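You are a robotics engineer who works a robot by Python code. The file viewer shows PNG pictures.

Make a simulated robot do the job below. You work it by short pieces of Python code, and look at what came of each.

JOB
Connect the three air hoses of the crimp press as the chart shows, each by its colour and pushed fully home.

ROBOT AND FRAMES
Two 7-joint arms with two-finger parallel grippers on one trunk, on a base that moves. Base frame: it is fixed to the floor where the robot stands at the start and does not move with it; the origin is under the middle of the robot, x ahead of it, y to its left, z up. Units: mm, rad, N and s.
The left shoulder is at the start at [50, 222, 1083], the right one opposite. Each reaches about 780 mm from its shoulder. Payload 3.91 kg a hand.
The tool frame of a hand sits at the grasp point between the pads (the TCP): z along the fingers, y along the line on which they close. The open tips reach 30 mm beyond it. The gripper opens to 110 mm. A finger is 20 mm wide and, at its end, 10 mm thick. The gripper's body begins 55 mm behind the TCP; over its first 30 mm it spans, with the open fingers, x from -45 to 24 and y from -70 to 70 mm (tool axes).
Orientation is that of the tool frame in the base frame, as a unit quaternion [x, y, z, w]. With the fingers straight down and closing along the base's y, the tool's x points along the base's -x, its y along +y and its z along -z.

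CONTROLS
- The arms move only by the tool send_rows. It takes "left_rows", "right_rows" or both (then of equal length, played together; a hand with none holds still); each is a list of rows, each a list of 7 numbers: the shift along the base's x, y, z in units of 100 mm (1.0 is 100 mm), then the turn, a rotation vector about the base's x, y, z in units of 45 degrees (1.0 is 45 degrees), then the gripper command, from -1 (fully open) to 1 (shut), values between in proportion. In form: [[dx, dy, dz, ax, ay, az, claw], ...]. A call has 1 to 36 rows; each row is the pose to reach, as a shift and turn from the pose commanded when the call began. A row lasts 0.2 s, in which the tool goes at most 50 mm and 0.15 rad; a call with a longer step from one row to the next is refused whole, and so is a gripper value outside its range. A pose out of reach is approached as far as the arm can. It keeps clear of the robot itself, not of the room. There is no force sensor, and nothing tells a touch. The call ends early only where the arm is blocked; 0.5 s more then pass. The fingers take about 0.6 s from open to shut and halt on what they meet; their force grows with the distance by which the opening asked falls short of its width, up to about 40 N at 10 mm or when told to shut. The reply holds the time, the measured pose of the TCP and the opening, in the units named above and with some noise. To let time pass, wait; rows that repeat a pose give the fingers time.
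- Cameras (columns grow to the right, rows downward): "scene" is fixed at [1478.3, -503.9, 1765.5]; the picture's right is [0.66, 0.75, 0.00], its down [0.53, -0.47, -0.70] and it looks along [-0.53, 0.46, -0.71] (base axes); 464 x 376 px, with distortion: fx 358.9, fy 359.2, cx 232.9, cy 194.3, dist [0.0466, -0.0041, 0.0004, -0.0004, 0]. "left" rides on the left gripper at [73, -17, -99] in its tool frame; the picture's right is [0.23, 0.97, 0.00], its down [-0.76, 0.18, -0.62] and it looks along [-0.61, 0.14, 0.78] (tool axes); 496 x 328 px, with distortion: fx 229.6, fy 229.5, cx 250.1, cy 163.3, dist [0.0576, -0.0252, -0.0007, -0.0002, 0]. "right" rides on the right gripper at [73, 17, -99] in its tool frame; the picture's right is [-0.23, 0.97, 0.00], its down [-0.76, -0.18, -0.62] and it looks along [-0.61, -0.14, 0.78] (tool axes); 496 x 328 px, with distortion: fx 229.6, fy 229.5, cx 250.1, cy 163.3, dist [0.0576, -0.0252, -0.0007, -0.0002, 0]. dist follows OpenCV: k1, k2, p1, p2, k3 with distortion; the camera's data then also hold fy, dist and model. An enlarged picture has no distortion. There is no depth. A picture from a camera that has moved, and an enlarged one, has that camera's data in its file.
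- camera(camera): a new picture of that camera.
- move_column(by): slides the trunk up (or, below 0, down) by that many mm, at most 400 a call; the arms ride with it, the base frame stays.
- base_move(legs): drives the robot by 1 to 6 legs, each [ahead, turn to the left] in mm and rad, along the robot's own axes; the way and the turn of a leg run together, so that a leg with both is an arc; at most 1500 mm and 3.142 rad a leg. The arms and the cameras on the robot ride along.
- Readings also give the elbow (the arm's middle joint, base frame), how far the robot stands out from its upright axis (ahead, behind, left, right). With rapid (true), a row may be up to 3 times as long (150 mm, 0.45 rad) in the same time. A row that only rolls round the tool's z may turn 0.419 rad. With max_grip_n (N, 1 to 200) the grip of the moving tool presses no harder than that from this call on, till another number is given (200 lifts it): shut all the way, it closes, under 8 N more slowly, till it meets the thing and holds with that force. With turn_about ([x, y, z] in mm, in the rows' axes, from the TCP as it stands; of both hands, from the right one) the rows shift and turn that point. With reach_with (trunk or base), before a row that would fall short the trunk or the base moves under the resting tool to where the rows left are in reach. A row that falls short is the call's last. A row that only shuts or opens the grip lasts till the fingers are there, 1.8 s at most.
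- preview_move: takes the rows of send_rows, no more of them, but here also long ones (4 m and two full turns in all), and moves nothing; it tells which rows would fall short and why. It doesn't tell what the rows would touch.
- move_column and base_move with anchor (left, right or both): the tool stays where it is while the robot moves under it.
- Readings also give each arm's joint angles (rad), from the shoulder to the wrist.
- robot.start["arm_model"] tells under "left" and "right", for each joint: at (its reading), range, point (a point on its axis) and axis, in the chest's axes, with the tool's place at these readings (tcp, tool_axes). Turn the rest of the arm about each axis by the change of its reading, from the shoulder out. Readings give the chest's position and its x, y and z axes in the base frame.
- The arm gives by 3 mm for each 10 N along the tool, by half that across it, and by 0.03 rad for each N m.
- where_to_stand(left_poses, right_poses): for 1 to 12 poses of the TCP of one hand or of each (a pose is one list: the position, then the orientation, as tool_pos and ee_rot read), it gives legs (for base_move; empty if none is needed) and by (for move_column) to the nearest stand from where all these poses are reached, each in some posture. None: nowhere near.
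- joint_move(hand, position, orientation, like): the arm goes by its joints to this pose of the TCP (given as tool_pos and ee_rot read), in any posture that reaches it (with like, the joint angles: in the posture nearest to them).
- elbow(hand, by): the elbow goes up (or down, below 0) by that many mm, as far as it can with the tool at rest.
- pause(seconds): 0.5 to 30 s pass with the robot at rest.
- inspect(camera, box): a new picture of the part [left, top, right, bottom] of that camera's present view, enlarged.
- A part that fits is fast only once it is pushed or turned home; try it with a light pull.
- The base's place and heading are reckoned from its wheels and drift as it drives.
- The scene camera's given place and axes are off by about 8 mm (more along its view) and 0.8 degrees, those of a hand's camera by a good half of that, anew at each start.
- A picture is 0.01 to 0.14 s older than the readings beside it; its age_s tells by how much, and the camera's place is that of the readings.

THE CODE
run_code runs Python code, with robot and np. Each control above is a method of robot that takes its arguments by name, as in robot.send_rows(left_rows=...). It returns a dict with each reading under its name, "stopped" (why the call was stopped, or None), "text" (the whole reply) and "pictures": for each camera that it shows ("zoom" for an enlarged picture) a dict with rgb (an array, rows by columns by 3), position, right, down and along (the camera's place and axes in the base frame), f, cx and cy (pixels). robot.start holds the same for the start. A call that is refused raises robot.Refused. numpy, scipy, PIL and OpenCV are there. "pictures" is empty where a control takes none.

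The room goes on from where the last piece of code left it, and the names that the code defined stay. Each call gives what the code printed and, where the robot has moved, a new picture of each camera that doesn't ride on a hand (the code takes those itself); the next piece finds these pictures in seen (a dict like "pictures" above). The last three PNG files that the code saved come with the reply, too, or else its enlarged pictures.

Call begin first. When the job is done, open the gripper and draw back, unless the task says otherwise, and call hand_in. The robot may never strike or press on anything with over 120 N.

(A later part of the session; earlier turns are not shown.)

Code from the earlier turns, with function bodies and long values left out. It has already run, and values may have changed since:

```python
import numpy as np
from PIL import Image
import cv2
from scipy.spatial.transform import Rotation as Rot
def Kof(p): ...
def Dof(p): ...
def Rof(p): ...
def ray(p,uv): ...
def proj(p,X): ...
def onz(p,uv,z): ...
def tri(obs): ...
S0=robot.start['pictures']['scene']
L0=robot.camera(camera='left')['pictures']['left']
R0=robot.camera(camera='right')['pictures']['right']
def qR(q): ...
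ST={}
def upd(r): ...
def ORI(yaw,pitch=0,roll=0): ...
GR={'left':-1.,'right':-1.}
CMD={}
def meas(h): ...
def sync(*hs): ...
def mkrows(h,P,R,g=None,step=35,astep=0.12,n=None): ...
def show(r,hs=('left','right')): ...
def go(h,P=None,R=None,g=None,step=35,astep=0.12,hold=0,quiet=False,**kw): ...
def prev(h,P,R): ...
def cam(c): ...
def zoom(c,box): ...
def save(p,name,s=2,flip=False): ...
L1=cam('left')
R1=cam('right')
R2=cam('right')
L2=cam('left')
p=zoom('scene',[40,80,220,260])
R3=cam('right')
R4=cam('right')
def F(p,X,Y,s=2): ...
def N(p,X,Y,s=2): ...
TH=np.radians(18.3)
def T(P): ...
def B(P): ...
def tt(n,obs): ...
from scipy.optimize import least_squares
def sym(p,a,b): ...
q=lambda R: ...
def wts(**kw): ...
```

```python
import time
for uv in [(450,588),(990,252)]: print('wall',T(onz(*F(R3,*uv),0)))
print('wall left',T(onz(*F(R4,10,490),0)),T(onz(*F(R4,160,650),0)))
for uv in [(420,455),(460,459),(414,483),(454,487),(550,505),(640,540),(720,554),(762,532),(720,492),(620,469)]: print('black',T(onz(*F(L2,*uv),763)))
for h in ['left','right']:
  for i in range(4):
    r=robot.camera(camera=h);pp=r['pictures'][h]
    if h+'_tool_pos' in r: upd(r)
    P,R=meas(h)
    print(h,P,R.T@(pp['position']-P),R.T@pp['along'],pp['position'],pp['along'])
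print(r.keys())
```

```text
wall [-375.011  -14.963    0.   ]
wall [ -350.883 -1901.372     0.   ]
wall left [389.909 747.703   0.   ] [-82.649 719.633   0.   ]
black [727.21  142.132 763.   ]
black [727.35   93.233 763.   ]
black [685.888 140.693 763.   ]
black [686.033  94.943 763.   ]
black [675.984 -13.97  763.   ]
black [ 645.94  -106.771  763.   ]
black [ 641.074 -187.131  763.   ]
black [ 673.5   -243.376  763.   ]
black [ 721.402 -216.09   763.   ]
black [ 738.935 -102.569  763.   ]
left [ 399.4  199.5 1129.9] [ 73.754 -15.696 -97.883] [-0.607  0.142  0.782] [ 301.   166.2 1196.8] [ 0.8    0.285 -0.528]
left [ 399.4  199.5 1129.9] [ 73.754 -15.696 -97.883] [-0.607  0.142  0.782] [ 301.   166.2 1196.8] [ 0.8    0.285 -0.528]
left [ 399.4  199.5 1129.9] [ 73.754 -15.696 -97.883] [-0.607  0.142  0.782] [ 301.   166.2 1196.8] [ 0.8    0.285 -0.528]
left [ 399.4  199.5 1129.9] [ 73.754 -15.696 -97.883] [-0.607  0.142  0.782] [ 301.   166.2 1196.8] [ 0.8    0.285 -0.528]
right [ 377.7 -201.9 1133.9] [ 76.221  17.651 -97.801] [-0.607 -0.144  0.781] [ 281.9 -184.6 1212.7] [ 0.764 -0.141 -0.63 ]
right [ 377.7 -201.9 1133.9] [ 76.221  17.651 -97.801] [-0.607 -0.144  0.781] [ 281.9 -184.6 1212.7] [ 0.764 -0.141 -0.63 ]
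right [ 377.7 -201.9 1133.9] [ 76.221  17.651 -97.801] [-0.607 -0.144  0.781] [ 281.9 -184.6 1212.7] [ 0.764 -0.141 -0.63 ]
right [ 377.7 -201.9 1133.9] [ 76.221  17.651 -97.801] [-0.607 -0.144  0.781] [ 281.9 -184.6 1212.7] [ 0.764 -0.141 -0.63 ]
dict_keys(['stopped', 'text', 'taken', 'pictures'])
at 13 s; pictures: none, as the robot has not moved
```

```python
def go(h,P=None,R=None,g=None,step=35,astep=0.12,hold=0,quiet=False,**kw):
    rows,P,R=mkrows(h,P,R,g,step,astep)
    if len(rows)+hold>36:
        p0,R0_=CMD[h]; rv=Rot.from_matrix(R@R0_.T).as_rotvec()
        r=go(h,(p0+P)/2,Rot.from_rotvec(rv/2).as_matrix()@R0_,g,step,astep,0,True,**kw)
        if r.get('bad'): return r
        return go(h,P,R,g,step,astep,hold,quiet,**kw)
    rows+= [rows[-1]]*hold
    r=robot.send_rows(**{h+'_rows':[[float(x) for x in w] for w in rows]},**kw); upd(r)
    CMD[h]=(P,R)
    if g is not None: GR[h]=g
    bad=bool(r.get('stopped')) or 'short' in r['text']
    if not quiet or bad: show(r,(h,))
    if bad: print('!!',[l for l in r['text'].split('\n') if 'short' in l or 'stop' in l or 'block' in l]); sync(h)
    r['bad']=bad
    return r
def base(legs,**kw):
    t0=ST['clock']; r=upd(robot.base_move(legs=legs,**kw)); sync()
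    x,y,th=ST['robot x, y, heading']; print('base',T([x,y,0])[:2],np.degrees(th-TH),'dt',ST['clock']-t0,r['stopped'],ST['stands out']); return r
go('right',[300,-170,1200],ORI(0,10))
go('left',[330,200,1220],ORI(10,10))
r=base([[0,-0.367],[225,0],[0,-0.62]])
print(r['text'])
```

```text
right pos [ 300.3 -169.  1198.3] err [ 0.3  1.  -1.7] roterr [-0.001  0.006 -0.008] w 110.1 q [ 2.74  0.75 -1.85  1.88 -0.76  1.77 -2.03] elb [143.5, -409.1, 1292.1]
left pos [ 329.   200.6 1221.9] err [-1.   0.6  1.9] roterr [-0.    -0.008 -0.002] w 110.0 q [ 2.54  0.78 -1.64  1.74 -0.92  1.97 -1.91] elb [176.3, 418.2, 1267.0]
base [ 170.21  -140.764] -75.6530752925954 dt 4.600000000000001 None [366.0, 293.0, 481.0, 478.0]
clock: 19.8
left_tool_pos: [550.0, -251.1, 1221.1]
left_ee_rot: [0.404, 0.91, -0.037, 0.081]
left_width: 110.0
left_joint angles: [2.539, 0.78, -1.634, 1.735, -0.922, 1.974, -1.909]
left_elbow: [651.3, -5.7, 1268.7]
right_tool_pos: [221.7, -424.0, 1199.1]
right_ee_rot: [0.483, 0.871, -0.042, 0.073]
right_width: 110.1
right_joint angles: [2.742, 0.754, -1.85, 1.881, -0.763, 1.773, -2.028]
right_elbow: [-65.9, -423.2, 1292.6]
trunk travel left (down, up): [-325.0, 158.0]
robot x, y, heading: [205.8, -80.2, -1.001]
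stands out: [366.0, 293.0, 481.0, 478.0]
chest position: [204.5, -80.0, 1082.1]
chest axes: [[0.5351, -0.8448, 0.0], [0.8448, 0.5351, -0.0002], [0.0002, 0.0001, 1.0]]
at 20 s; pictures: scene
```

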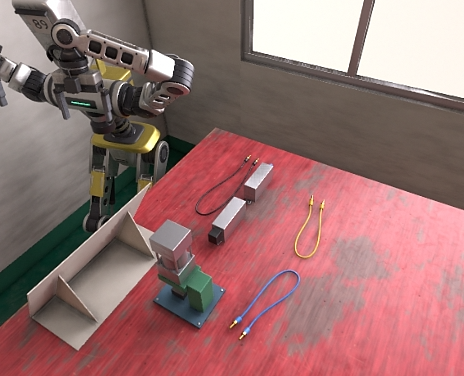

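```python
Y0=18.3
def O(yaw=0,pitch=0,roll=0): return ORI(Y0+yaw,pitch,roll)
print(T(meas('left')[0]))
print(prev('left',B([700,-230,1050]),O(-10,15)))
go('left',B([700,-250,1150]),O(-20,15))
go('left',B([720,-200,1000]),O(0,20))
L3=cam('left');save(L3,'l',2,True)
```

```text
[ 443.341 -411.097 1221.1  ]
left hand would fall short: row 2, 3, 4 (row 2: joint 1, 6 at its end (1 is at the shoulder); short by 18.0 mm and 0.052 rad; another posture of the arm reaches the last pose; with reach_with the robot looks for a place from which the rows are in reach)
left pos [ 630.2 -156.3 1191.9] err [-112.896 -138.738   41.9  ] roterr [ 0.018  0.045 -0.472] w 110.0 q [ 2.96  1.1  -2.1   1.92 -0.98  2.01 -1.87] elb [657.4, 104.7, 1225.9]
!! ['left hand out of reach, approached as far as the arm can: row 4 (row 4: joint 1, 6 at its end (1 is at the shoulder); short by 11.0 mm and 0.035 rad)']
left pos [ 632.  -153.7 1186.6] err [-114.385 -189.889  186.6  ] roterr [ 0.017  0.136 -0.811] w 110.0 q [ 2.96  1.11 -2.1   1.94 -0.99  2.01 -1.86] elb [659.1, 105.6, 1223.9]
!! ['left hand out of reach, approached as far as the arm can: row 1 (row 1: joint 1, 6 at its end (1 is at the shoulder); short by 28.0 mm and 0.087 rad)']
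at 22 s; pictures: scene, l.png
```

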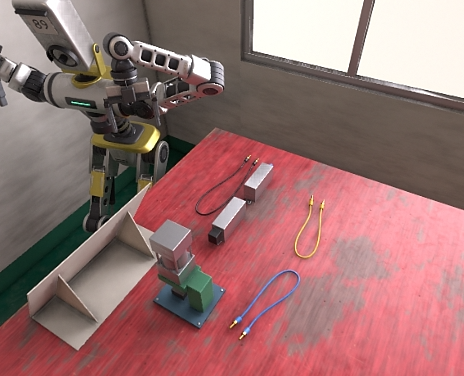

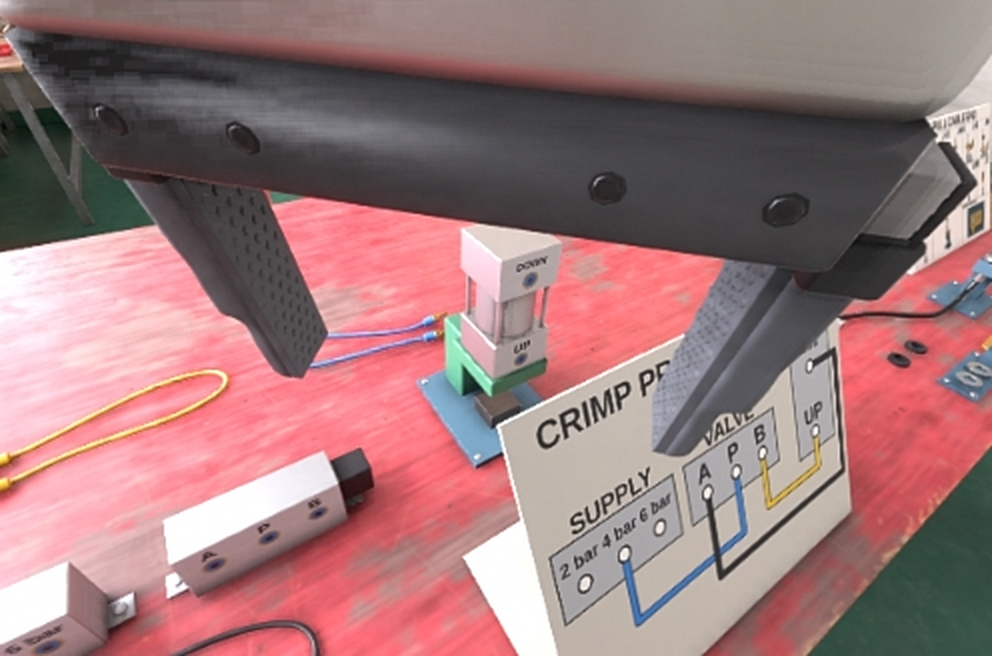

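```python
AM=robot.start['arm_model']
def chest(): return np.array(ST['chest position'],float),np.array(ST['chest axes'],float).T
def chestR():
    th=ST['robot x, y, heading'][2]; return Rot.from_euler('z',th).as_matrix()
print(chest()[1],chestR())
def FKc(h,q):
    m=AM[h];R=np.eye(3);t=np.zeros(3);pts=[];axs=[]
    for i in range(7):
        a=np.array(m['axis'][i]);a=a/np.linalg.norm(a);p=np.array(m['point'][i])
        pts.append(R@p+t);axs.append(R@a)
        Ri=Rot.from_rotvec(a*(q[i]-m['at'][i])).as_matrix()
        t=t+R@(p-Ri@p);R=R@Ri
    U,_,Vt=np.linalg.svd(np.array(m['tool_axes']).T)
    return R@np.array(m['tcp'])+t,R@U@Vt,np.array(pts),np.array(axs)
def FK(h,q,ch=None):
    c,Rc=ch or (chest()[0],chestR()); P,R,pts,axs=FKc(h,q); return c+Rc@P,Rc@R,pts@Rc.T+c
P,R,pts=FK('left',ST['left_joint angles']);print(P,meas('left')[0],Rot.from_matrix(R@meas('left')[1].T).as_rotvec(),pts[3],ST['left_elbow'])
def IK(h,P,R,q0,ch=None,it=80):
    c,Rc=ch or (chest()[0],chestR()); Pt=Rc.T@(P-c);Rt=Rc.T@R
    lo,hi=np.array(AM[h]['range']).T; q=np.clip(np.array(q0,float),lo+.02,hi-.02)
    for k in range(it):
        p,r,pts,axs=FKc(h,q); e=np.r_[(Pt-p)/300,Rot.from_matrix(Rt@r.T).as_rotvec()]
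        if np.linalg.norm(e)<1e-3: return q
        J=np.vstack([np.cross(axs,p-pts).T/300,axs.T])
        dq=J.T@np.linalg.solve(J@J.T+0.002*np.eye(6),e); dq*=min(1,0.4/np.abs(dq).max())
        q=np.clip(q+dq,lo+.02,hi-.02)
    return None
rng=np.random.default_rng(0)
def sols(h,P,R,n=25,ch=None,pr=6):
    lo,hi=np.array(AM[h]['range']).T;out=[]
    for i in range(n):
        q_=IK(h,np.array(P,float),R,lo+(hi-lo)*rng.uniform(.1,.9,7),ch)
        if q_ is not None: out.append((float(min((q_-lo).min(),(hi-q_).min())),q_))
    out.sort(key=lambda x:-x[0])
    for m,q_ in out[:pr]: print('  m%.2f'%m,np.round(q_,2),'elbT',np.round(T(FK(h,q_,ch)[2][3])))
    return out
t=time.time()
print('view');sols('left',B([720,-200,1000]),O(0,20))
print('B ins');sols('left',B([760,-290,825]),O(0,20))
c,Rc=chest()[0],chestR()
print('apex');sols('left',B([1075,-236,778]),O(0,40,180),ch=(c+[0,0,-100],Rc))
print(time.time()-t)
```

```text
[[ 0.535  0.845  0.   ]
 [-0.845  0.535  0.   ]
 [ 0.    -0.     1.   ]] [[ 0.538  0.843  0.   ]
 [-0.843  0.538 -0.   ]
 [-0.     0.     1.   ]]
[ 632.118 -152.68  1186.947] [ 632.  -153.7 1186.6] [-0.002  0.001  0.004] [ 657.125  106.225 1224.486] [659.1, 105.6, 1223.9]
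view
  m0.24 [ 1.57  0.    1.18  2.27 -1.54 -1.67 -0.93] elbT [ 488. -418. 1088.]
  m0.24 [ 1.37  2.2  -1.08  2.27  1.53 -1.69  1.4 ] elbT [ 602.   79. 1123.]
  m0.18 [ 0.94  2.39 -0.92  2.27 -1.46  1.34 -1.75] elbT [ 567.   73. 1214.]
  m0.17 [ 1.6   2.14 -1.19  2.27 -1.68  1.84 -1.75] elbT [ 614.   70. 1086.]
  m0.02 [ 2.92  0.02  1.99  2.27 -2.84 -0.43 -0.04] elbT [ 439. -199. 1370.]
  m0.02 [ 0.68  2.55 -0.89  2.27 -1.33  1.08 -1.8 ] elbT [ 537.   45. 1275.]
B ins
  m0.49 [ 1.73  1.82 -1.98  2.02  1.07 -1.37  1.61] elbT [ 667.   -9. 1065.]
  m0.49 [ 0.24  1.92 -0.8   2.02  1.26 -0.97  1.8 ] elbT [ 670.  -57. 1172.]
  m0.49 [ 1.47  1.8  -1.77  2.02  1.1  -1.31  1.65] elbT [ 670.  -14. 1083.]
  m0.49 [ 1.34  1.8  -1.66  2.02 -2.03  1.28 -1.48] elbT [ 671.  -16. 1091.]
  m0.49 [ 0.72  1.83 -1.15  2.02  1.18 -1.14  1.73] elbT [ 673.  -32. 1131.]
  m0.29 [ 0.86 -0.11  1.26  2.02 -0.85 -1.68 -0.3 ] elbT [ 438. -360.  891.]
apex
  m0.61 [ 1.53  0.83  1.86  0.64  1.52  0.71 -0.21] elbT [ 668. -257.  970.]
  m0.61 [ 0.78  1.41 -0.78  0.64 -2.06  0.9   0.67] elbT [ 692. -114.  949.]
  m0.56 [ 1.12  0.83  1.29  0.64  2.31  0.98 -0.09] elbT [ 665. -241.  906.]
  m0.49 [ 0.61  1.36 -0.43  0.64  0.93 -0.95 -2.51] elbT [ 691. -116.  935.]
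  m0.48 [ 1.69  0.88  2.09  0.64  1.13  0.6  -0.16] elbT [ 673. -246.  994.]
  m0.46 [ 0.55  1.33 -0.25  0.64  0.83 -0.98 -2.54] elbT [ 689. -118.  927.]
0.8504571914672852
at 22 s; pictures: none, as the robot has not moved
```

```python
def quat(R): return [float(x) for x in Rot.from_matrix(R).as_quat()]
def jpath(h,q1):
    q0=np.array(ST[h+'_joint angles'])
    for s in np.linspace(0,1,7):
        P,R,pts=FK(h,q0+(q1-q0)*s); print('   tcp',np.round(T(P)),'wr',np.round(T(pts[5])),'elb',np.round(T(pts[3])))
def jm(h,P,R,like):
    r=upd(robot.joint_move(hand=h,position=[float(x) for x in P],orientation=quat(R),like=[float(x) for x in like])); CMD[h]=(np.array(P,float),R); show(r,(h,)); return r
P_,R_=B([790,-130,1000]),O(0,20)
q1=IK('left',P_,R_,[1.3,2.1,-1.1,2.1,-1.6,1.5,-1.7]);print(q1);jpath('left',q1)
```

```text
[ 1.318  2.369 -1.167  2.033 -1.608  1.508 -2.111]
   tcp [ 552. -343. 1187.] wr [ 524. -314. 1373.] elb [ 657. -105. 1224.]
   tcp [ 580. -367. 1133.] wr [ 586. -330. 1319.] elb [ 683. -109. 1161.]
   tcp [ 616. -369. 1076.] wr [ 644. -322. 1259.] elb [ 690.  -84. 1102.]
   tcp [ 661. -345. 1023.] wr [ 690. -290. 1202.] elb [ 678.  -36. 1064.]
   tcp [ 709. -291.  983.] wr [ 721. -237. 1164.] elb [ 650.   21. 1057.]
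   tcp [ 755. -214.  970.] wr [ 732. -178. 1155.] elb [ 610.   74. 1084.]
   tcp [ 790. -130. 1000.] wr [ 725. -130. 1179.] elb [ 564.  106. 1140.]
at 22 s; pictures: none, as the robot has not moved
```

```python
P1,R1_=B([800,-200,1130]),O(-30,20)
print(prev('left',P1,R1_))
q1=IK('left',P1,R1_,[2.2,1.8,-1.7,1.9,-1.4,1.8,-1.9]);print(q1);jpath('left',q1)
```

```text
left hand would fall short: row 1, 2, 3 (row 1: joint 1, 6 at its end (1 is at the shoulder); short by 96.0 mm and 0.105 rad; another posture of the arm reaches the last pose; with reach_with the robot looks for a place from which the rows are in reach)
[ 1.361  1.953 -0.646  1.704 -1.586  1.987 -2.6  ]
   tcp [ 552. -343. 1187.] wr [ 524. -314. 1373.] elb [ 657. -105. 1224.]
   tcp [ 578. -362. 1168.] wr [ 572. -322. 1353.] elb [ 678. -117. 1180.]
   tcp [ 618. -366. 1145.] wr [ 626. -315. 1328.] elb [ 689. -109. 1136.]
   tcp [ 667. -350. 1122.] wr [ 679. -292. 1302.] elb [ 690.  -84. 1102.]
   tcp [ 720. -314. 1104.] wr [ 720. -253. 1284.] elb [ 682.  -47. 1086.]
   tcp [ 767. -260. 1104.] wr [ 743. -207. 1285.] elb [ 666.   -7. 1091.]
   tcp [ 800. -200. 1130.] wr [ 744. -167. 1309.] elb [ 646.   26. 1118.]
at 22 s; pictures: scene
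```

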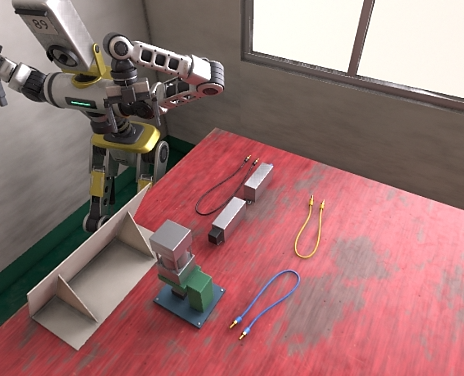

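```python
def col(by,**kw):
    r=upd(robot.move_column(by=by,**kw)); sync(); print('chest',ST['chest position'],r['stopped'],ST['stands out']); return r
col(130)
P_,R_=B([790,-130,1130]),O(0,20)
q1=IK('left',P_,R_,[1.3,2.1,-1.1,2.1,-1.6,1.5,-1.7]);print(q1);jpath('left',q1)
jm('left',P_,R_,q1)
L3=cam('left');save(L3,'l',2,True)
```

```text
chest [205.0, -78.9, 1211.2] None [337.0, 293.0, 551.0, 478.0]
[ 1.318  2.367 -1.163  2.036 -1.607  1.512 -2.107]
   tcp [ 553. -343. 1317.] wr [ 524. -314. 1503.] elb [ 657. -105. 1355.]
   tcp [ 581. -367. 1263.] wr [ 586. -330. 1449.] elb [ 684. -109. 1291.]
   tcp [ 617. -369. 1206.] wr [ 644. -322. 1389.] elb [ 691.  -84. 1232.]
   tcp [ 661. -344. 1153.] wr [ 691. -290. 1332.] elb [ 679.  -36. 1194.]
   tcp [ 709. -291. 1112.] wr [ 721. -237. 1294.] elb [ 651.   22. 1187.]
   tcp [ 755. -214. 1100.] wr [ 732. -178. 1285.] elb [ 612.   75. 1213.]
   tcp [ 790. -130. 1130.] wr [ 725. -130. 1309.] elb [ 565.  107. 1269.]
left pos [ 790.8  124.2 1129.8] err [-0.065 -0.429 -0.2  ] roterr [-0.001  0.001 -0.001] w 110.0 q [ 1.27  2.39 -1.16  2.03 -1.58  1.47 -2.11] elb [500.1, 273.9, 1279.4]
at 27 s; pictures: scene, l.png
```

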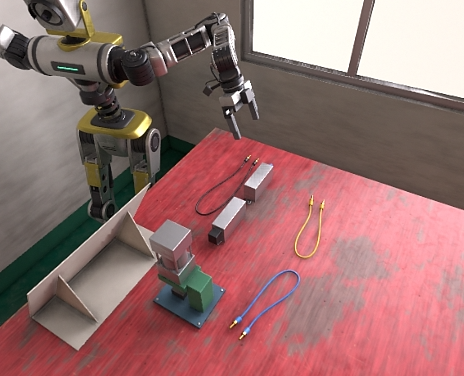

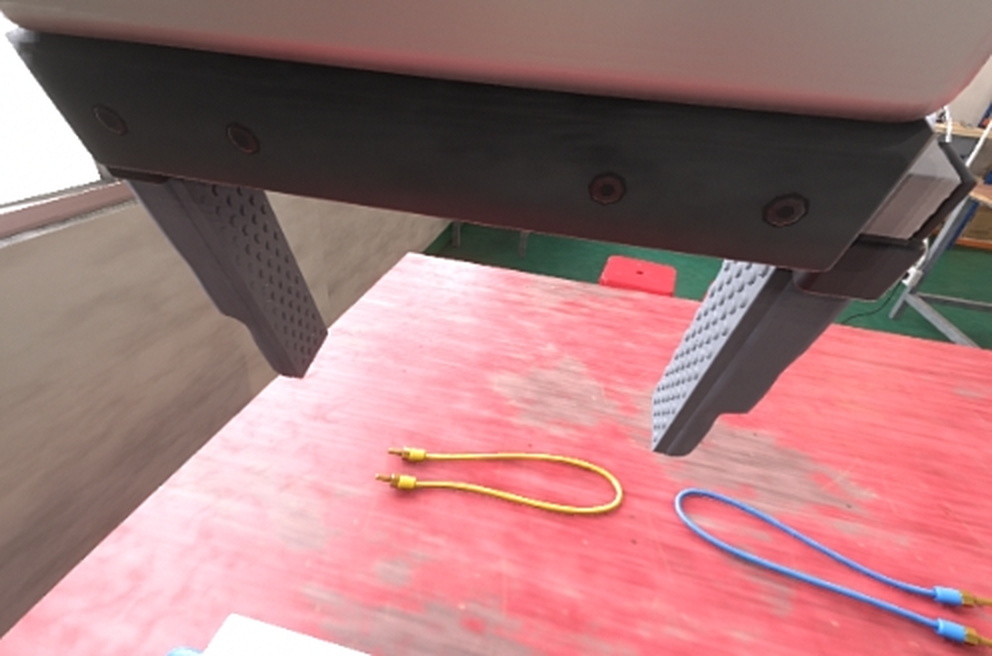

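```python
def safe(h,P,R,**kw):
    t=prev(h,P,R)
    if 'every row' not in t: print('NOT MOVED:',t); return None
    return go(h,P,R,**kw)
safe('left',B([700,-130,930]),O(0,10))
L4=cam('left');save(L4,'l',2,True)
PORT={'2':B([779,30,803]),'4':B([779,-17,803]),'6':B([779,-64,803]),'A':B([779,-185,803]),'P':B([779,-232,803]),'B':B([779,-279,803]),'UP':B([785,-543,903]),'DOWN':B([785,-543,1005])}
for k,X in PORT.items(): print(k,(np.array([495,327])-proj(L4,X))*2)
uv=proj(L4,PORT['A']);Z=zoom('left',[uv[0]-41,uv[1]-27,uv[0]+42,uv[1]+28]);save(Z,'a',2,True);print(Z['f'])
```

```text
left pos [705.2  97.2 930.5] err [-0.217  0.831  0.5  ] roterr [ 0.001 -0.004 -0.001] w 110.0 q [ 1.33  2.36 -1.87  2.27 -1.94  1.05 -1.8 ] elb [505.0, 281.3, 1252.1]
2 [260.101 358.595]
4 [331.165 372.798]
6 [404.589 387.642]
A [609.485 430.294]
P [698.142 449.234]
B [793.363 469.701]
UP [143.651 295.027]
DOWN [-45314.214   3965.773]
1361.5
at 29 s; pictures: scene, l.png, a.png
```

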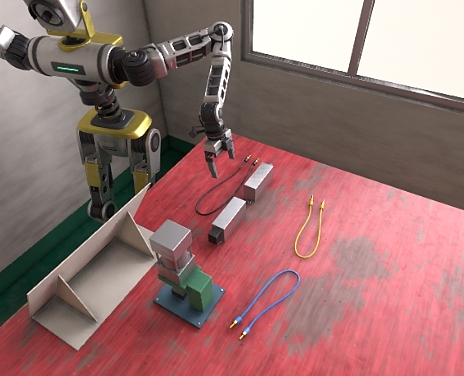

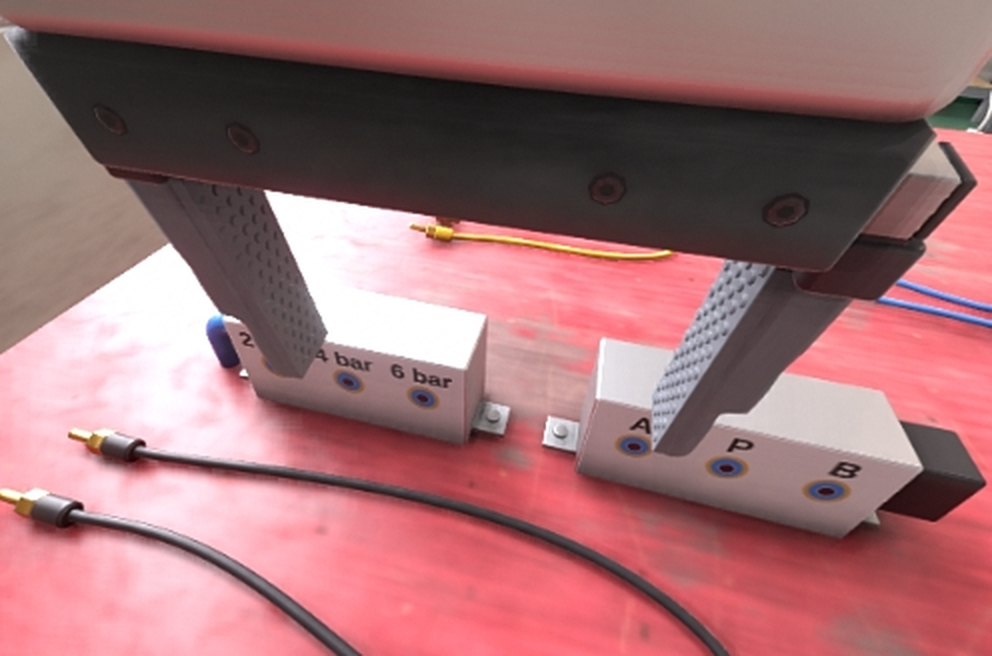

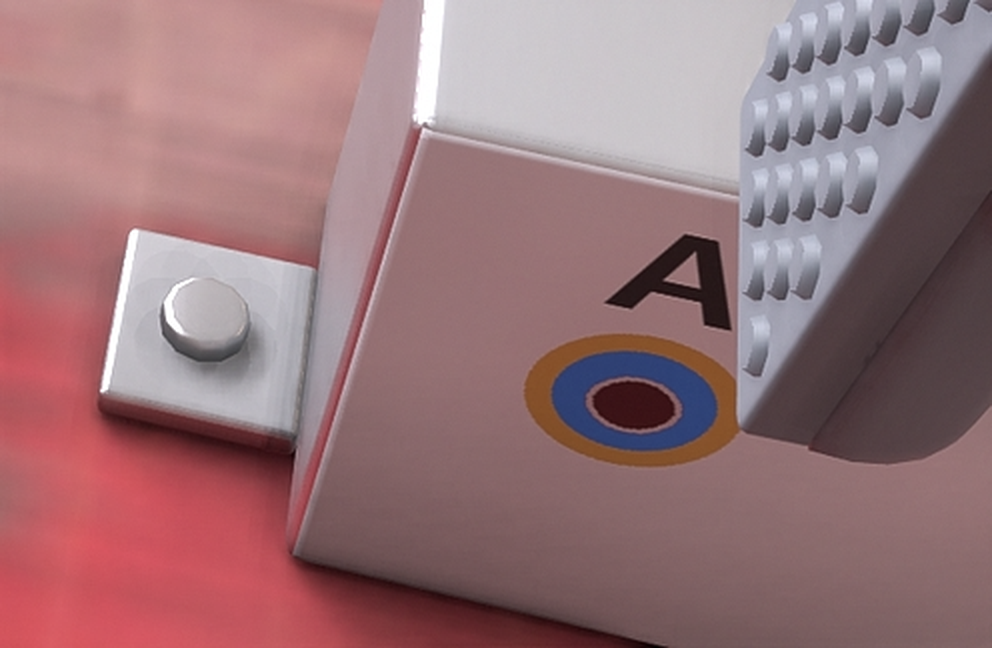

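```python
def rings(Z):
    im=cv2.GaussianBlur(Z['rgb'].astype(np.float32),(0,0),0.8)
    b=(im[...,2]-im[...,0])/(im.sum(2)+20)
    m=(b>0.07).astype(np.uint8)
    cs,hi=cv2.findContours(m,cv2.RETR_CCOMP,cv2.CHAIN_APPROX_NONE);out=[]
    for i,c in enumerate(cs):
        if hi[0][i][3]!=-1 or len(c)<30 or hi[0][i][2]==-1: continue
        (x,y),(a,b_),an=cv2.fitEllipse(c)
        pts=c[:,0]-[x,y];t=np.radians(an);pp=pts@np.array([[np.cos(t),-np.sin(t)],[np.sin(t),np.cos(t)]])
        res=np.std((np.hypot(pp[:,0]/(a/2),pp[:,1]/(b_/2))-1)*min(a,b_)/2)
        if res<0.6: out.append((np.array([x,y]),a,b_,res))
    return out
MOUNT={'left':np.zeros(6),'right':np.zeros(6)}
def fix(p,h,m=None):
    m=MOUNT[h] if m is None else m
    R=Rof(p);U,_,Vt=np.linalg.svd(R);R=U@Vt
    o=dict(p);o['position']=np.array(p['position'],float)+R@m[:3];R2=R@Rot.from_rotvec(m[3:]).as_matrix()
    o['right'],o['down'],o['along']=R2.T;return o
def inview(p,X,mar=8):
    c=Rof(p).T@(X-p['position'])
    if c[2]<30 or abs(c[0]/c[2])>1.1 or abs(c[1]/c[2])>0.75: return None
    uv=proj(p,X); H,W=p['rgb'].shape[:2]
    return uv if mar<uv[0]<W-mar and mar<uv[1]<H-mar else None
def zoomat(h,uv,w=83):
    hh=w*328/496; x=min(max(uv[0]-w/2,0),496-w);y=min(max(uv[1]-hh/2,0),328-hh)
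    return zoom(h,[round(x),round(y),round(x+w),round(y+hh)])
OBS=[];VIEW=[0];STAND=[0]
def look(h,keys=None,tol=22,verbose=True):
    p=cam(h);VIEW[0]+=1;got=[]
    for k in keys or PORT:
        X=PORT[k];uv=inview(fix(p,h),X)
        if uv is None: continue
        Z=zoomat(h,uv);Zf=fix(Z,h);best=None
        for c,a,b_,res in rings(Z):
            o,d=ray(Zf,c);e=np.linalg.norm(np.cross(X-o,d))
            if e<tol and (best is None or e<best[0]): best=(e,c,a,b_)
        if best:
            OBS.append(dict(h=h,k=k,Z={a:b for a,b in Z.items() if a!='rgb'},uv=best[1],ab=best[2:],view=VIEW[0],stand=STAND[0],tool=meas(h)));got.append((k,round(best[0],1)))
    if verbose: print(h,'saw',got)
    return p
for k in ['2','4','6','A','P','B']: PORT[k]=PORT[k]+B([0,-10,-5])
look('left')
for pos,o in [([700,-110,860],(0,20)),([710,-200,860],(-20,25)),([720,-240,880],(-35,30)),([700,-230,950],(-30,20)),([700,-200,880],(25,20)),([710,-50,870],(10,25)),([710,0,870],(-30,15)),([740,-100,960],(-10,-10))]:
    if safe('left',B(pos),O(*o),quiet=True): look('left')
print(ST['left_joint angles'])
```

```text
left saw [('4', np.float64(1.1)), ('6', np.float64(0.2)), ('A', np.float64(4.3)), ('P', np.float64(5.9)), ('B', np.float64(7.2))]
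left saw [('4', np.float64(2.0)), ('6', np.float64(1.7)), ('P', np.float64(6.2)), ('B', np.float64(7.4))]
left saw [('6', np.float64(2.9)), ('A', np.float64(5.0)), ('P', np.float64(6.3))]
left saw [('A', np.float64(6.3)), ('P', np.float64(7.8)), ('B', np.float64(9.0))]
left saw [('6', np.float64(2.7)), ('A', np.float64(5.8)), ('P', np.float64(7.1)), ('B', np.float64(8.4)), ('UP', np.float64(13.5))]
left saw [('4', np.float64(2.8)), ('6', np.float64(2.6)), ('A', np.float64(3.4)), ('P', np.float64(5.3)), ('B', np.float64(7.4))]
left saw [('2', np.float64(2.8)), ('4', np.float64(1.9)), ('6', np.float64(1.5)), ('A', np.float64(4.6))]
left saw [('2', np.float64(4.3)), ('4', np.float64(3.8)), ('6', np.float64(3.6)), ('B', np.float64(5.0))]
left saw [('4', np.float64(2.0)), ('6', np.float64(1.0)), ('P', np.float64(3.7)), ('B', np.float64(4.5))]
[-0.681, 2.443, -1.276, 1.864, -2.477, -0.754, -0.771]
at 40 s; pictures: scene, 151_zoom.png, 152_zoom.png, 153_zoom.png
```

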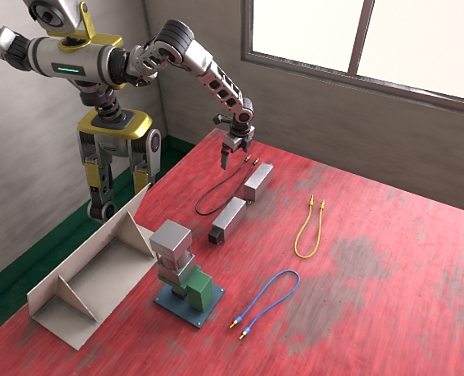

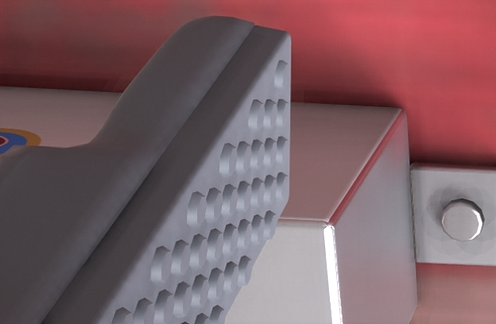

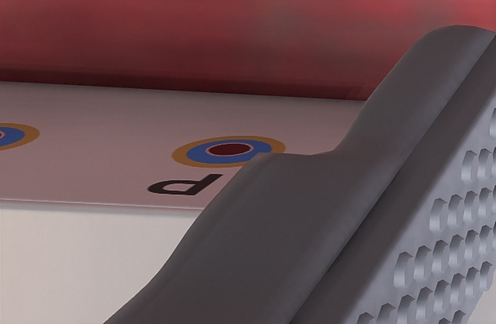

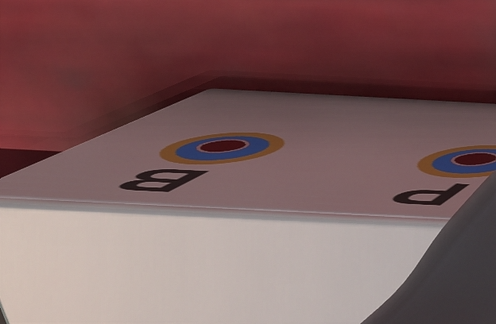

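```python
def bundle(fitm=('left',),sp=0.7,sr=0.002,verbose=True,obs=None):
    obs=obs or OBS
    keys=sorted({(o['stand'],o['k']) for o in obs});views=sorted({o['view'] for o in obs})
    nm=6*len(fitm);nk=3*len(keys)
    X0=[]
    for s,k in keys:
        oo=[(fix(o['Z'],o['h']),o['uv']) for o in obs if (o['stand'],o['k'])==(s,k)]
        X0.append(tri(oo)[0] if len(oo)>2 else PORT[k])
    X0=np.array(X0)
    x0=np.r_[np.concatenate([MOUNT[h] for h in fitm]) if fitm else [],X0.ravel(),np.zeros(6*len(views))]
    pre=[]
    for o in obs:
        R=Rof(o['Z']);U,_,Vt=np.linalg.svd(R);pre.append((U@Vt,np.array(o['Z']['position'],float),(o['uv']-[o['Z']['cx'],o['Z']['cy']])/o['Z']['f'],keys.index((o['stand'],o['k'])),views.index(o['view'])))
    Rs=np.array([a[0] for a in pre]);Ps=np.array([a[1] for a in pre]);Ns=np.array([a[2] for a in pre]);ki=np.array([a[3] for a in pre]);vi=np.array([a[4] for a in pre])
    def f(x,raw=False):
        M={h:(x[6*fitm.index(h):6*fitm.index(h)+6] if h in fitm else MOUNT[h]) for h in MOUNT}
        X=x[nm:nm+nk].reshape(-1,3);V=x[nm+nk:].reshape(-1,6)
        m=np.array([M[o['h']] for o in obs])+V[vi]
        c=np.einsum('nji,nj->ni',Rs,X[ki]-Ps)-m[:,:3];c=Rot.from_rotvec(m[:,3:]).inv().apply(c)
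        e=(c[:,:2]/c[:,2:]-Ns)*c[:,2:]
        if raw: return e
        return np.r_[e.ravel()/0.12,(V/np.r_[[sp]*3,[sr]*3]).ravel(),(x[:nm].reshape(-1,6)/[4,4,4,.01,.01,.01]).ravel(),(X-X0).ravel()/30]
    s=least_squares(f,x0,loss='soft_l1',f_scale=2,x_scale=np.r_[np.tile([1,1,1,.003,.003,.003],len(fitm)),np.ones(nk),np.tile([1,1,1,.003,.003,.003],len(views))])
    x=s.x;C=np.sqrt(np.diag(np.linalg.inv(s.jac.T@s.jac)))
    for i,h in enumerate(fitm):
        MOUNT[h]=x[6*i:6*i+6]
        if verbose: print(h,'mount',MOUNT[h][:3],MOUNT[h][3:]*1000,'sd',C[6*i:6*i+3],C[6*i+3:6*i+6]*1000)
    for i,(st,k) in enumerate(keys):
        if st==STAND[0]:
            PORT[k]=x[nm+3*i:nm+3*i+3]
            if verbose: print(k,T(PORT[k]),'sd',C[nm+3*i:nm+3*i+3])
    V=x[nm+nk:].reshape(-1,6)
    if verbose: print('rms',f(x,True).std(),'view corr',V[:,:3].std(0),V[:,3:].std(0)*1000)
    return V
V=bundle();print(V*[1,1,1,1e3,1e3,1e3])
seenv=set()
for o in OBS:
    if o['view'] in seenv: continue
    seenv.add(o['view']);P,R=o['tool'];print(R.T@(o['Z']['position']-P),R.T@o['Z']['along'],R.T@o['Z']['right'])
```

```text
left mount [-3.146 -2.528 -2.388] [ 1.725 -7.533  3.943] sd [0.892 1.519 1.04 ] [2.631 2.654 3.009]
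2 [778.581  15.73  799.2  ] sd [1.067 1.021 1.749]
4 [777.461 -32.301 799.118] sd [0.909 0.968 1.663]
6 [776.308 -80.206 799.095] sd [0.828 0.933 1.63 ]
A [ 773.377 -204.     798.968] sd [0.803 0.909 1.613]
B [ 771.155 -300.08   798.857] sd [0.981 0.986 1.622]
P [ 772.249 -252.059  798.937] sd [0.864 0.94  1.598]
UP [ 765.087 -551.435  900.778] sd [20.628 21.907  8.975]
rms 0.01563313125617146 view corr [0.242 0.282 0.298] [0.586 0.753 1.181]
[[ 0.013  0.39   0.281 -0.85   0.334 -1.087]
 [ 0.229 -0.253  0.407  0.075  0.599  2.219]
 [-0.128 -0.429 -0.164  0.585 -0.313 -1.23 ]
 [ 0.072 -0.302  0.102  0.517  0.162  0.106]
 [ 0.231  0.039  0.047  0.141 -0.073  1.258]
 [-0.142  0.461 -0.073 -1.215  0.461 -0.111]
 [ 0.345  0.073 -0.204  0.466  0.582 -1.613]
 [-0.391 -0.068  0.157  0.151 -0.245 -0.092]
 [-0.327  0.023 -0.667  0.141 -1.979  0.851]]
[ 73.043 -16.55  -98.532] [-0.607  0.14   0.783] [0.227 0.974 0.001]
[ 72.755 -16.185 -97.647] [-0.607  0.14   0.782] [0.226 0.974 0.002]
[ 71.622 -16.619 -98.251] [-0.606  0.144  0.782] [ 0.227  0.974 -0.003]
[ 74.915 -16.917 -97.318] [-0.608  0.144  0.78 ] [ 0.229  0.973 -0.001]
[ 74.76  -17.872 -98.002] [-0.606  0.143  0.783] [ 0.228  0.974 -0.001]
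[ 73.48  -15.703 -97.213] [-0.608  0.14   0.781] [0.226 0.974 0.001]
[ 73.519 -17.099 -97.325] [-0.608  0.141  0.781] [ 0.225  0.974 -0.   ]
[ 74.045 -16.58  -97.721] [-0.607  0.143  0.782] [0.23  0.973 0.   ]
[ 73.18  -15.184 -97.388] [-0.608  0.141  0.781] [0.228 0.974 0.001]
at 40 s; pictures: none, as the robot has not moved
```

```python
def faceplane():
    d=PORT['2']-PORT['B'];d[2]=0;d/=np.linalg.norm(d);n=np.array([d[1],-d[0],0]);return PORT['P'],n
def onplane(p,uv,P0,n):
    o,d=ray(p,uv);return o+d*((P0-o)@n)/(d@n)
P0,n=faceplane();print(np.degrees(np.arctan2(n[1],n[0])))
Lf=fix(L4,'left');Zf=fix(Z,'left')
print(T(onplane(*F(Zf,297,557),P0,n)),T(onplane(*F(Zf,660,647),P0,n)),T(onplane(*F(Zf,428,131),P0,n)))
print(T(onplane(*F(Lf,466,444),P0,n)),T(onplane(*F(Lf,843,537),P0,n)))
L3f=fix(L3,'left')
for nme,uv in dict(ytip1=(377,478),ytip2=(389,451),yap=(620,494),yap2=(613,480),yap3=(615,505),bap=(678,503),bap2=(683,494),bap3=(684,516),b1=(950,630),b2=(947,596)).items(): print(nme,T(onz(*F(L3f,*uv),758)))
# fingertips in nominal tool frame
NOM={'left':(np.array([73.4,-16.5,-97.8]),None),'right':(np.array([73.4,16.5,-97.8]),None)}
def toolcam(h):
    ps=[];rs=[]
    for o in OBS:
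        if o['h']==h: P,R=o['tool'];ps.append(R.T@(o['Z']['position']-P));rs.append(R.T@Rof(o['Z']))
    U,_,Vt=np.linalg.svd(np.mean(rs,0));return np.mean(ps,0),U@Vt
NOM['left']=toolcam('left');print(NOM['left'])
def intool(p,h):
    o=dict(p);o['position']=NOM[h][0];o['right'],o['down'],o['along']=NOM[h][1].T;return fix(o,h)
Lt=intool(L4,'left');print(Lt['position'])
for uv,y in [((304,376),55),((328,333),55),((654,447),-55),((653,400),-55)]:
    print(onplane(*F(Lt,*uv),np.array([0,y,0]),np.array([0,1,0])))
```

```text
16.952986270142187
[ 773.971 -178.822  759.254] [ 773.081 -216.672  758.473] [ 773.97  -178.849  829.006]
[ 775.636 -108.017  760.378] [ 770.466 -327.876  759.526]
ytip1 [1017.55    16.467  758.   ]
ytip2 [1058.977   19.08   758.   ]
yap [1071.38  -261.029  758.   ]
yap2 [1089.902 -253.497  758.   ]
yap3 [1054.263 -254.798  758.   ]
bap [1077.579 -326.712  758.   ]
bap2 [1092.581 -334.465  758.   ]
bap3 [1061.23  -330.845  758.   ]
b1 [1000.327 -560.606  758.   ]
b2 [1037.377 -578.137  758.   ]
(array([ 73.514, -16.525, -97.723]), array([[ 0.227, -0.761, -0.607],
       [ 0.974,  0.178,  0.142],
       [ 0.   , -0.624,  0.782]]))
[ 76.173 -20.377 -98.014]
[10.901 55.    27.899]
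[-6.725 55.    27.587]
[  9.69 -55.    29.88]
[ -6.913 -55.     30.928]
at 40 s; pictures: none, as the robot has not moved
```

```python
ZT=759.
def gw(w): return 1-2*w/110
safe('left',B([850,-150,1130]),O(-15,20),g=gw(36))
safe('left',B([950,-220,1130]),O(-15,35))
col(-200)
print(T(meas('left')[0]),ST['left_joint angles'],T(ST['left_elbow']))
print(prev('left',B([1050,-256,830]),O(-15,35)))
sols('left',B([1052,-256,790]),O(-15,35))
L5=cam('left');save(L5,'l',2,True)
```

```text
NOT MOVED: left hand would fall short: row 2, 3 (row 2: joint 2, 5 at its end (1 is at the shoulder); short by 51.0 mm and 0.122 rad; another posture of the arm reaches the last pose; with reach_with the robot looks for a place from which the rows are in reach)
left pos [ 971.2   90.1 1133.4] err [0.167 0.681 3.4  ] roterr [ 0.002 -0.003  0.004] w 110.0 q [-0.36  2.56 -1.14  1.48 -2.7  -0.41 -0.47] elb [619.2, 13.4, 1428.1]
chest [204.9, -80.9, 1006.8] None [336.0, 293.0, 792.0, 477.0]
[ 949.932 -220.419  932.5  ] [-0.36, 2.56, -1.148, 1.487, -2.679, -0.41, -0.489] [ 590.724 -178.195 1230.   ]
every row is in reach
  m0.70 [ 1.55  0.8   1.85  0.74 -1.41 -0.85 -0.62] elbT [ 665. -265.  996.]
  m0.70 [ 0.31  1.27  0.15  0.74  0.89 -1.06  0.26] elbT [ 684. -108.  932.]
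  m0.70 [ 0.53  1.47 -0.6   0.74  1.36 -0.87  0.37] elbT [691. -97. 979.]
  m0.70 [ 1.56  0.81  1.87  0.74 -1.43 -0.84 -0.63] elbT [ 665. -265.  998.]
  m0.70 [ 0.84  1.49 -1.02  0.73  1.45 -0.84  0.38] elbT [692. -98. 988.]
  m0.60 [ 1.64  0.83  1.97  0.73 -1.59 -0.78 -0.63] elbT [ 668. -260. 1012.]
at 46 s; pictures: scene, l.png
```

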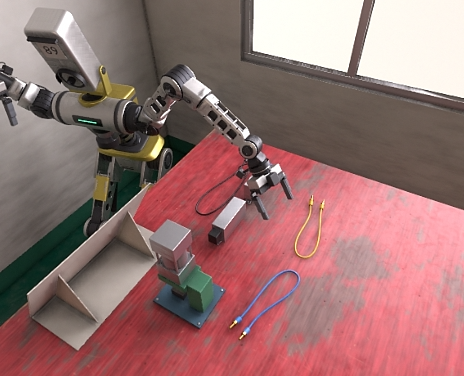

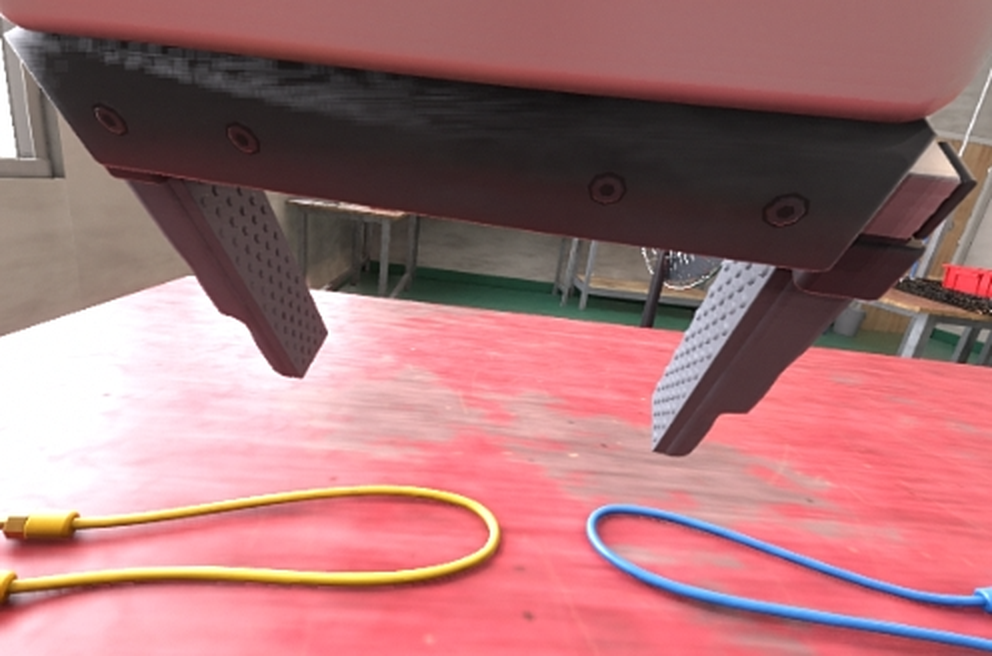

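```python
from scipy import ndimage as ndi
def cmask(rgb,c):
    im=rgb.astype(float);r,g,b=im[...,0],im[...,1],im[...,2]
    if c=='y': return (g-b>45)&(r-b>55)
    if c=='b': return (b-r>25)&(b>g)
    if c=='k': return (r<110)&(r-g<35)
def topdown(p,u0,u1,v0,v1,z,s=3):
    us=np.arange(u1,u0,-1/s);vs=np.arange(v1,v0,-1/s);Vv,Uu=np.meshgrid(vs,us)
    c,sn=np.cos(TH),np.sin(TH);X=np.stack([c*Uu-sn*Vv,sn*Uu+c*Vv,np.full_like(Uu,z)],-1).reshape(-1,3)
    cc=(X-p['position'])@Rof(p);n=cc[:,:2]/cc[:,2:];d=Dof(p);r2=(n**2).sum(1)
    bad=(cc[:,2]<10)|(r2>1.9)
    k=1+d[0]*r2+d[1]*r2**2;x,y=n.T
    xd=x*k+2*d[2]*x*y+d[3]*(r2+2*x*x);yd=y*k+d[2]*(r2+2*y*y)+2*d[3]*x*y
    K=Kof(p);mx=xd*K[0,0]+K[0,2];my=yd*K[1,1]+K[1,2];mx[bad]=-10
    return cv2.remap(p['rgb'],mx.reshape(Uu.shape).astype(np.float32),my.reshape(Uu.shape).astype(np.float32),cv2.INTER_CUBIC)
def grid(im,u0,u1,v0,v1,s,st=20):
    im=np.ascontiguousarray(im);ov=im.copy()
    for u in range(int(np.ceil(u0/st)*st),int(u1)+1,st):
        y=int(round((u1-u)*s));cv2.line(ov,(0,y),(im.shape[1],y),(0,255,255),1)
    for v in range(int(np.ceil(v0/st)*st),int(v1)+1,st):
        x=int(round((v1-v)*s));cv2.line(ov,(x,0),(x,im.shape[0]),(0,255,255),1)
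    im=cv2.addWeighted(im,.65,ov,.35,0)
    k=1 if st*s>45 else 2
    for u in range(int(np.ceil(u0/st/k)*st*k),int(u1)+1,st*k): cv2.putText(im,str(u),(2,int((u1-u)*s)+4),0,.42,(255,255,255),1,cv2.LINE_AA)
    for v in range(int(np.ceil(v0/st/k)*st*k),int(v1)+1,st*k): cv2.putText(im,str(v),(int((v1-v)*s)-16,12),0,.42,(255,255,255),1,cv2.LINE_AA)
    return im
def td(ps,box,z,s=3,name='td',st=20,ax=0):
    Image.fromarray(np.concatenate([grid(topdown(p,*box,z,s),*box,s,st) for p in ps],ax)).save(name+'.png')
td([fix(L3,'left'),fix(L5,'left')],(1010,1130,-400,-180),762,4)
```

```text
at 46 s; pictures: td.png
```

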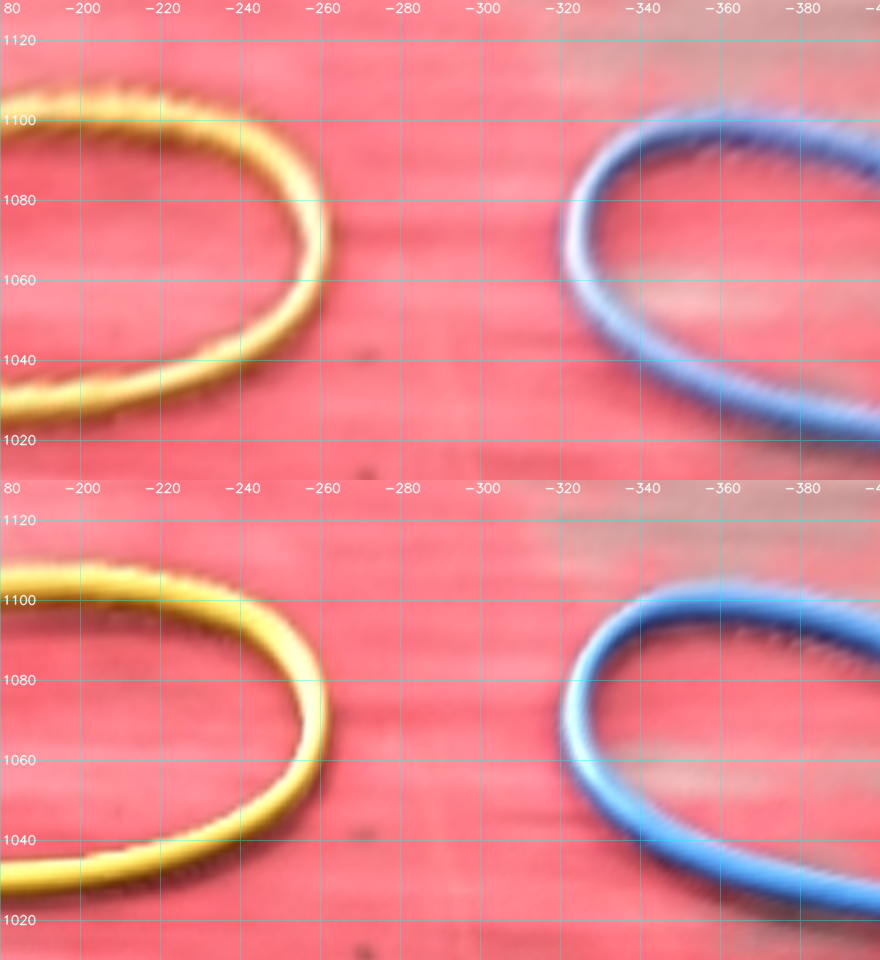

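```python
Rg=O(-12,30);Pg=B([1057,-255.5,790.5])
print(prev('left',Pg,Rg))
safe('left',Pg+[0,0,60],Rg,g=gw(30))
safe('left',Pg+[0,0,15],Rg,step=15)
L6=cam('left');save(L6,'l',2,True)
def tcp_cam(h,p=None):
    p=p or cam(h);R=Rof(p);U,_,Vt=np.linalg.svd(R);Rt=U@Vt@NOM[h][1].T
    return np.array(p['position'])-Rt@NOM[h][0],Rt
print(T(tcp_cam('left',L6)[0]),T(ST['left_elbow']))
```

```text
left hand would fall short: row 2 (row 2: joint 1, 5 at its end (1 is at the shoulder); short by 8.0 mm and 0.0 rad; another posture of the arm reaches the last pose; with reach_with the robot looks for a place from which the rows are in reach)
left pos [1084.1   90.8  850.3] err [ 0.332  1.488 -0.2  ] roterr [0.001 0.005 0.   ] w 29.7 q [-1.14  2.15 -0.88  0.49 -2.53 -0.86 -0.21] elb [713.2, 14.3, 1057.4]
NOT MOVED: left hand would fall short: row 1 (row 1: joint 1, 5 at its end (1 is at the shoulder); short by 11.0 mm and 0.0 rad; another posture of the arm reaches the last pose; with reach_with the robot looks for a place from which the rows are in reach)
[1057.262 -256.028  849.455] [ 681.62  -210.363 1057.4  ]
at 47 s; pictures: scene, l.png
```

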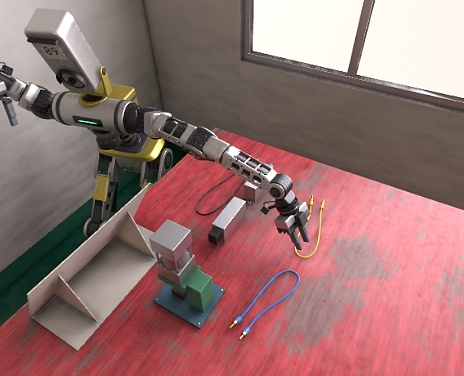

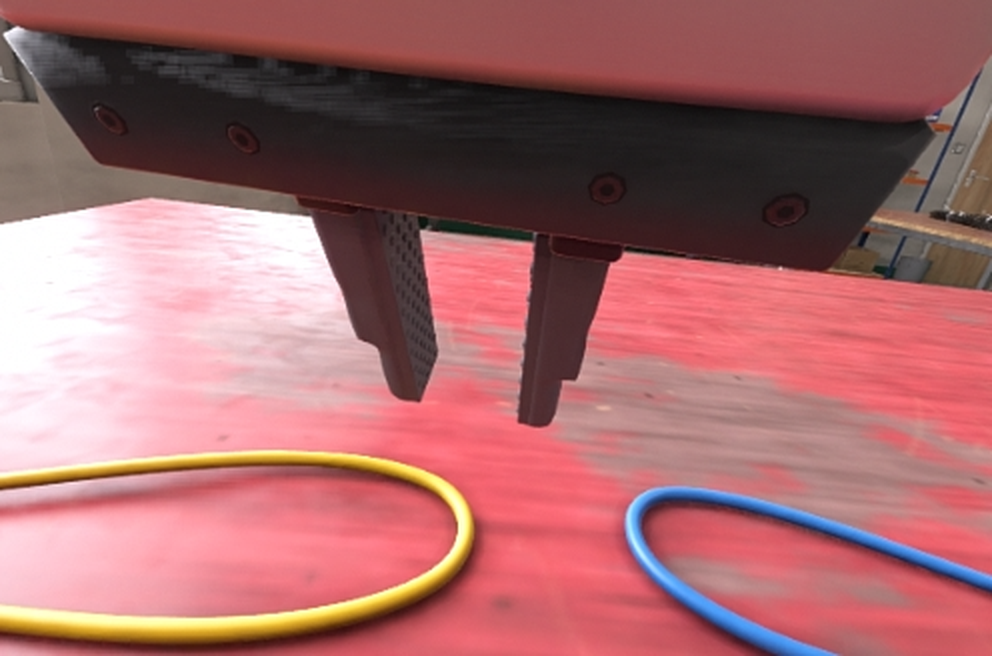

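```python
r=upd(robot.elbow(hand='left',by=-50));show(r,('left',));print(T(ST['left_elbow']))
print(prev('left',Pg,Rg))
```

```text
left pos [1084.6   90.6  850.4] err [ 0.832  1.288 -0.1  ] roterr [-0.001  0.003 -0.007] w 29.7 q [-1.14  2.15 -0.88  0.49 -2.53 -0.86 -0.21] elb [713.2, 14.3, 1057.4]
[ 681.62  -210.363 1057.4  ]
left hand would fall short: row 1 (row 1: joint 1, 5 at its end (1 is at the shoulder); short by 26.0 mm and 0.0 rad; another posture of the arm reaches the last pose; with reach_with the robot looks for a place from which the rows are in reach)
at 48 s; pictures: scene
```

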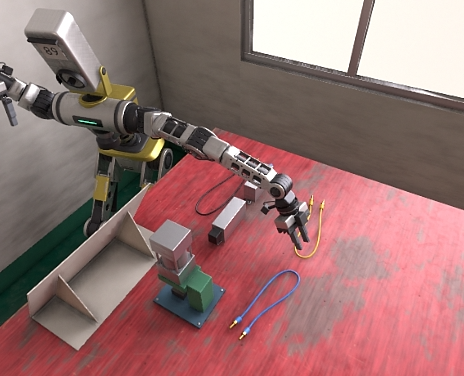

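```python
safe('left',B([1000,-150,1000]),O(-12,30))
P_=B([1030,-180,980])
q1=IK('left',P_,Rg,[0.9,1.6,-1.1,0.8,1.45,-0.95,0.4]);print(q1);jpath('left',q1)
q2=IK('left',P_,Rg,[1.6,.8,1.9,0.8,-1.45,-0.95,-0.6]);print(q2);jpath('left',q2)
```

```text
left pos [995.7 173.3 998. ] err [-0.824  1.721 -2.   ] roterr [-0.001  0.001 -0.007] w 29.7 q [-0.5   2.43 -1.45  0.99 -2.46 -0.95 -0.54] elb [652.4, 27.1, 1192.6]
[ 1.064  1.549 -0.297  0.772  0.876 -1.549  0.149]
   tcp [1001. -146.  999.] wr [ 908. -126. 1164.] elb [ 626. -181. 1192.]
   tcp [1008. -260. 1047.] wr [ 923. -108. 1123.] elb [ 640. -121. 1180.]
   tcp [1012. -263. 1182.] wr [ 933. -113. 1096.] elb [ 652.  -75. 1151.]
   tcp [1024. -139. 1256.] wr [ 938. -130. 1087.] elb [ 663.  -48. 1113.]
   tcp [1044.  -15. 1185.] wr [ 941. -147. 1096.] elb [ 673.  -41. 1072.]
   tcp [1056.  -29. 1040.] wr [ 940. -158. 1117.] elb [ 683.  -53. 1039.]
   tcp [1030. -180.  980.] wr [ 937. -160. 1144.] elb [ 690.  -80. 1017.]
[ 2.07   0.822  1.35   0.77  -1.641 -1.252 -0.566]
   tcp [1001. -146.  999.] wr [ 908. -126. 1164.] elb [ 626. -181. 1192.]
   tcp [ 979. -310. 1020.] wr [ 929. -144. 1096.] elb [ 652.  -91. 1157.]
   tcp [ 933. -340. 1224.] wr [ 926. -181. 1119.] elb [ 671.  -50. 1092.]
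   tcp [ 900. -147. 1368.] wr [ 916. -157. 1179.] elb [ 686.  -64. 1031.]
   tcp [ 922.   76. 1274.] wr [ 915.  -94. 1190.] elb [ 695. -118. 1005.]
   tcp [ 992.   71. 1052.] wr [ 931.  -81. 1149.] elb [ 690. -186. 1028.]
   tcp [1030. -180.  980.] wr [ 937. -160. 1145.] elb [ 662. -235. 1101.]
at 49 s; pictures: scene
```

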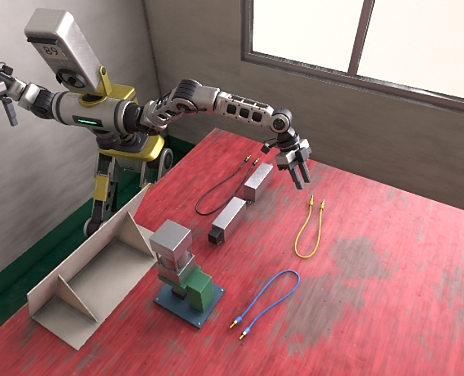

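```python
try:
    jm('left',P_,Rg,q1)
    safe('left',Pg+[0,0,60],Rg)
    safe('left',Pg+[0,0,12],Rg,step=15)
    L6=cam('left');save(L6,'l',2,True)
    print(T(tcp_cam('left',L6)[0]),T(ST['left_elbow']))
except robot.Refused as e: print(e)
```

```text
left pos [1034.4  152.   979. ] err [-0.027 -0.516 -1.   ] roterr [-0.001 -0.001  0.002] w 29.7 q [ 1.08  1.57 -0.35  0.78  0.91 -1.54  0.16] elb [678.5, 142.1, 1018.9]
left pos [1083.1   87.6  851.5] err [-0.668 -1.712  1.   ] roterr [-0.003  0.     0.001] w 29.7 q [ 1.    1.34 -0.47  0.55  0.93 -1.22  0.22] elb [700.4, 90.9, 980.6]
left pos [1083.2   88.8  802.7] err [-0.568 -0.512  0.2  ] roterr [-0.002  0.    -0.001] w 29.7 q [ 0.84  1.31 -0.44  0.51  1.02 -1.1   0.22] elb [700.6, 87.2, 963.7]
[1056.417 -256.647  802.551] [ 692.548 -137.193  963.7  ]
at 57 s; pictures: scene, l.png
```

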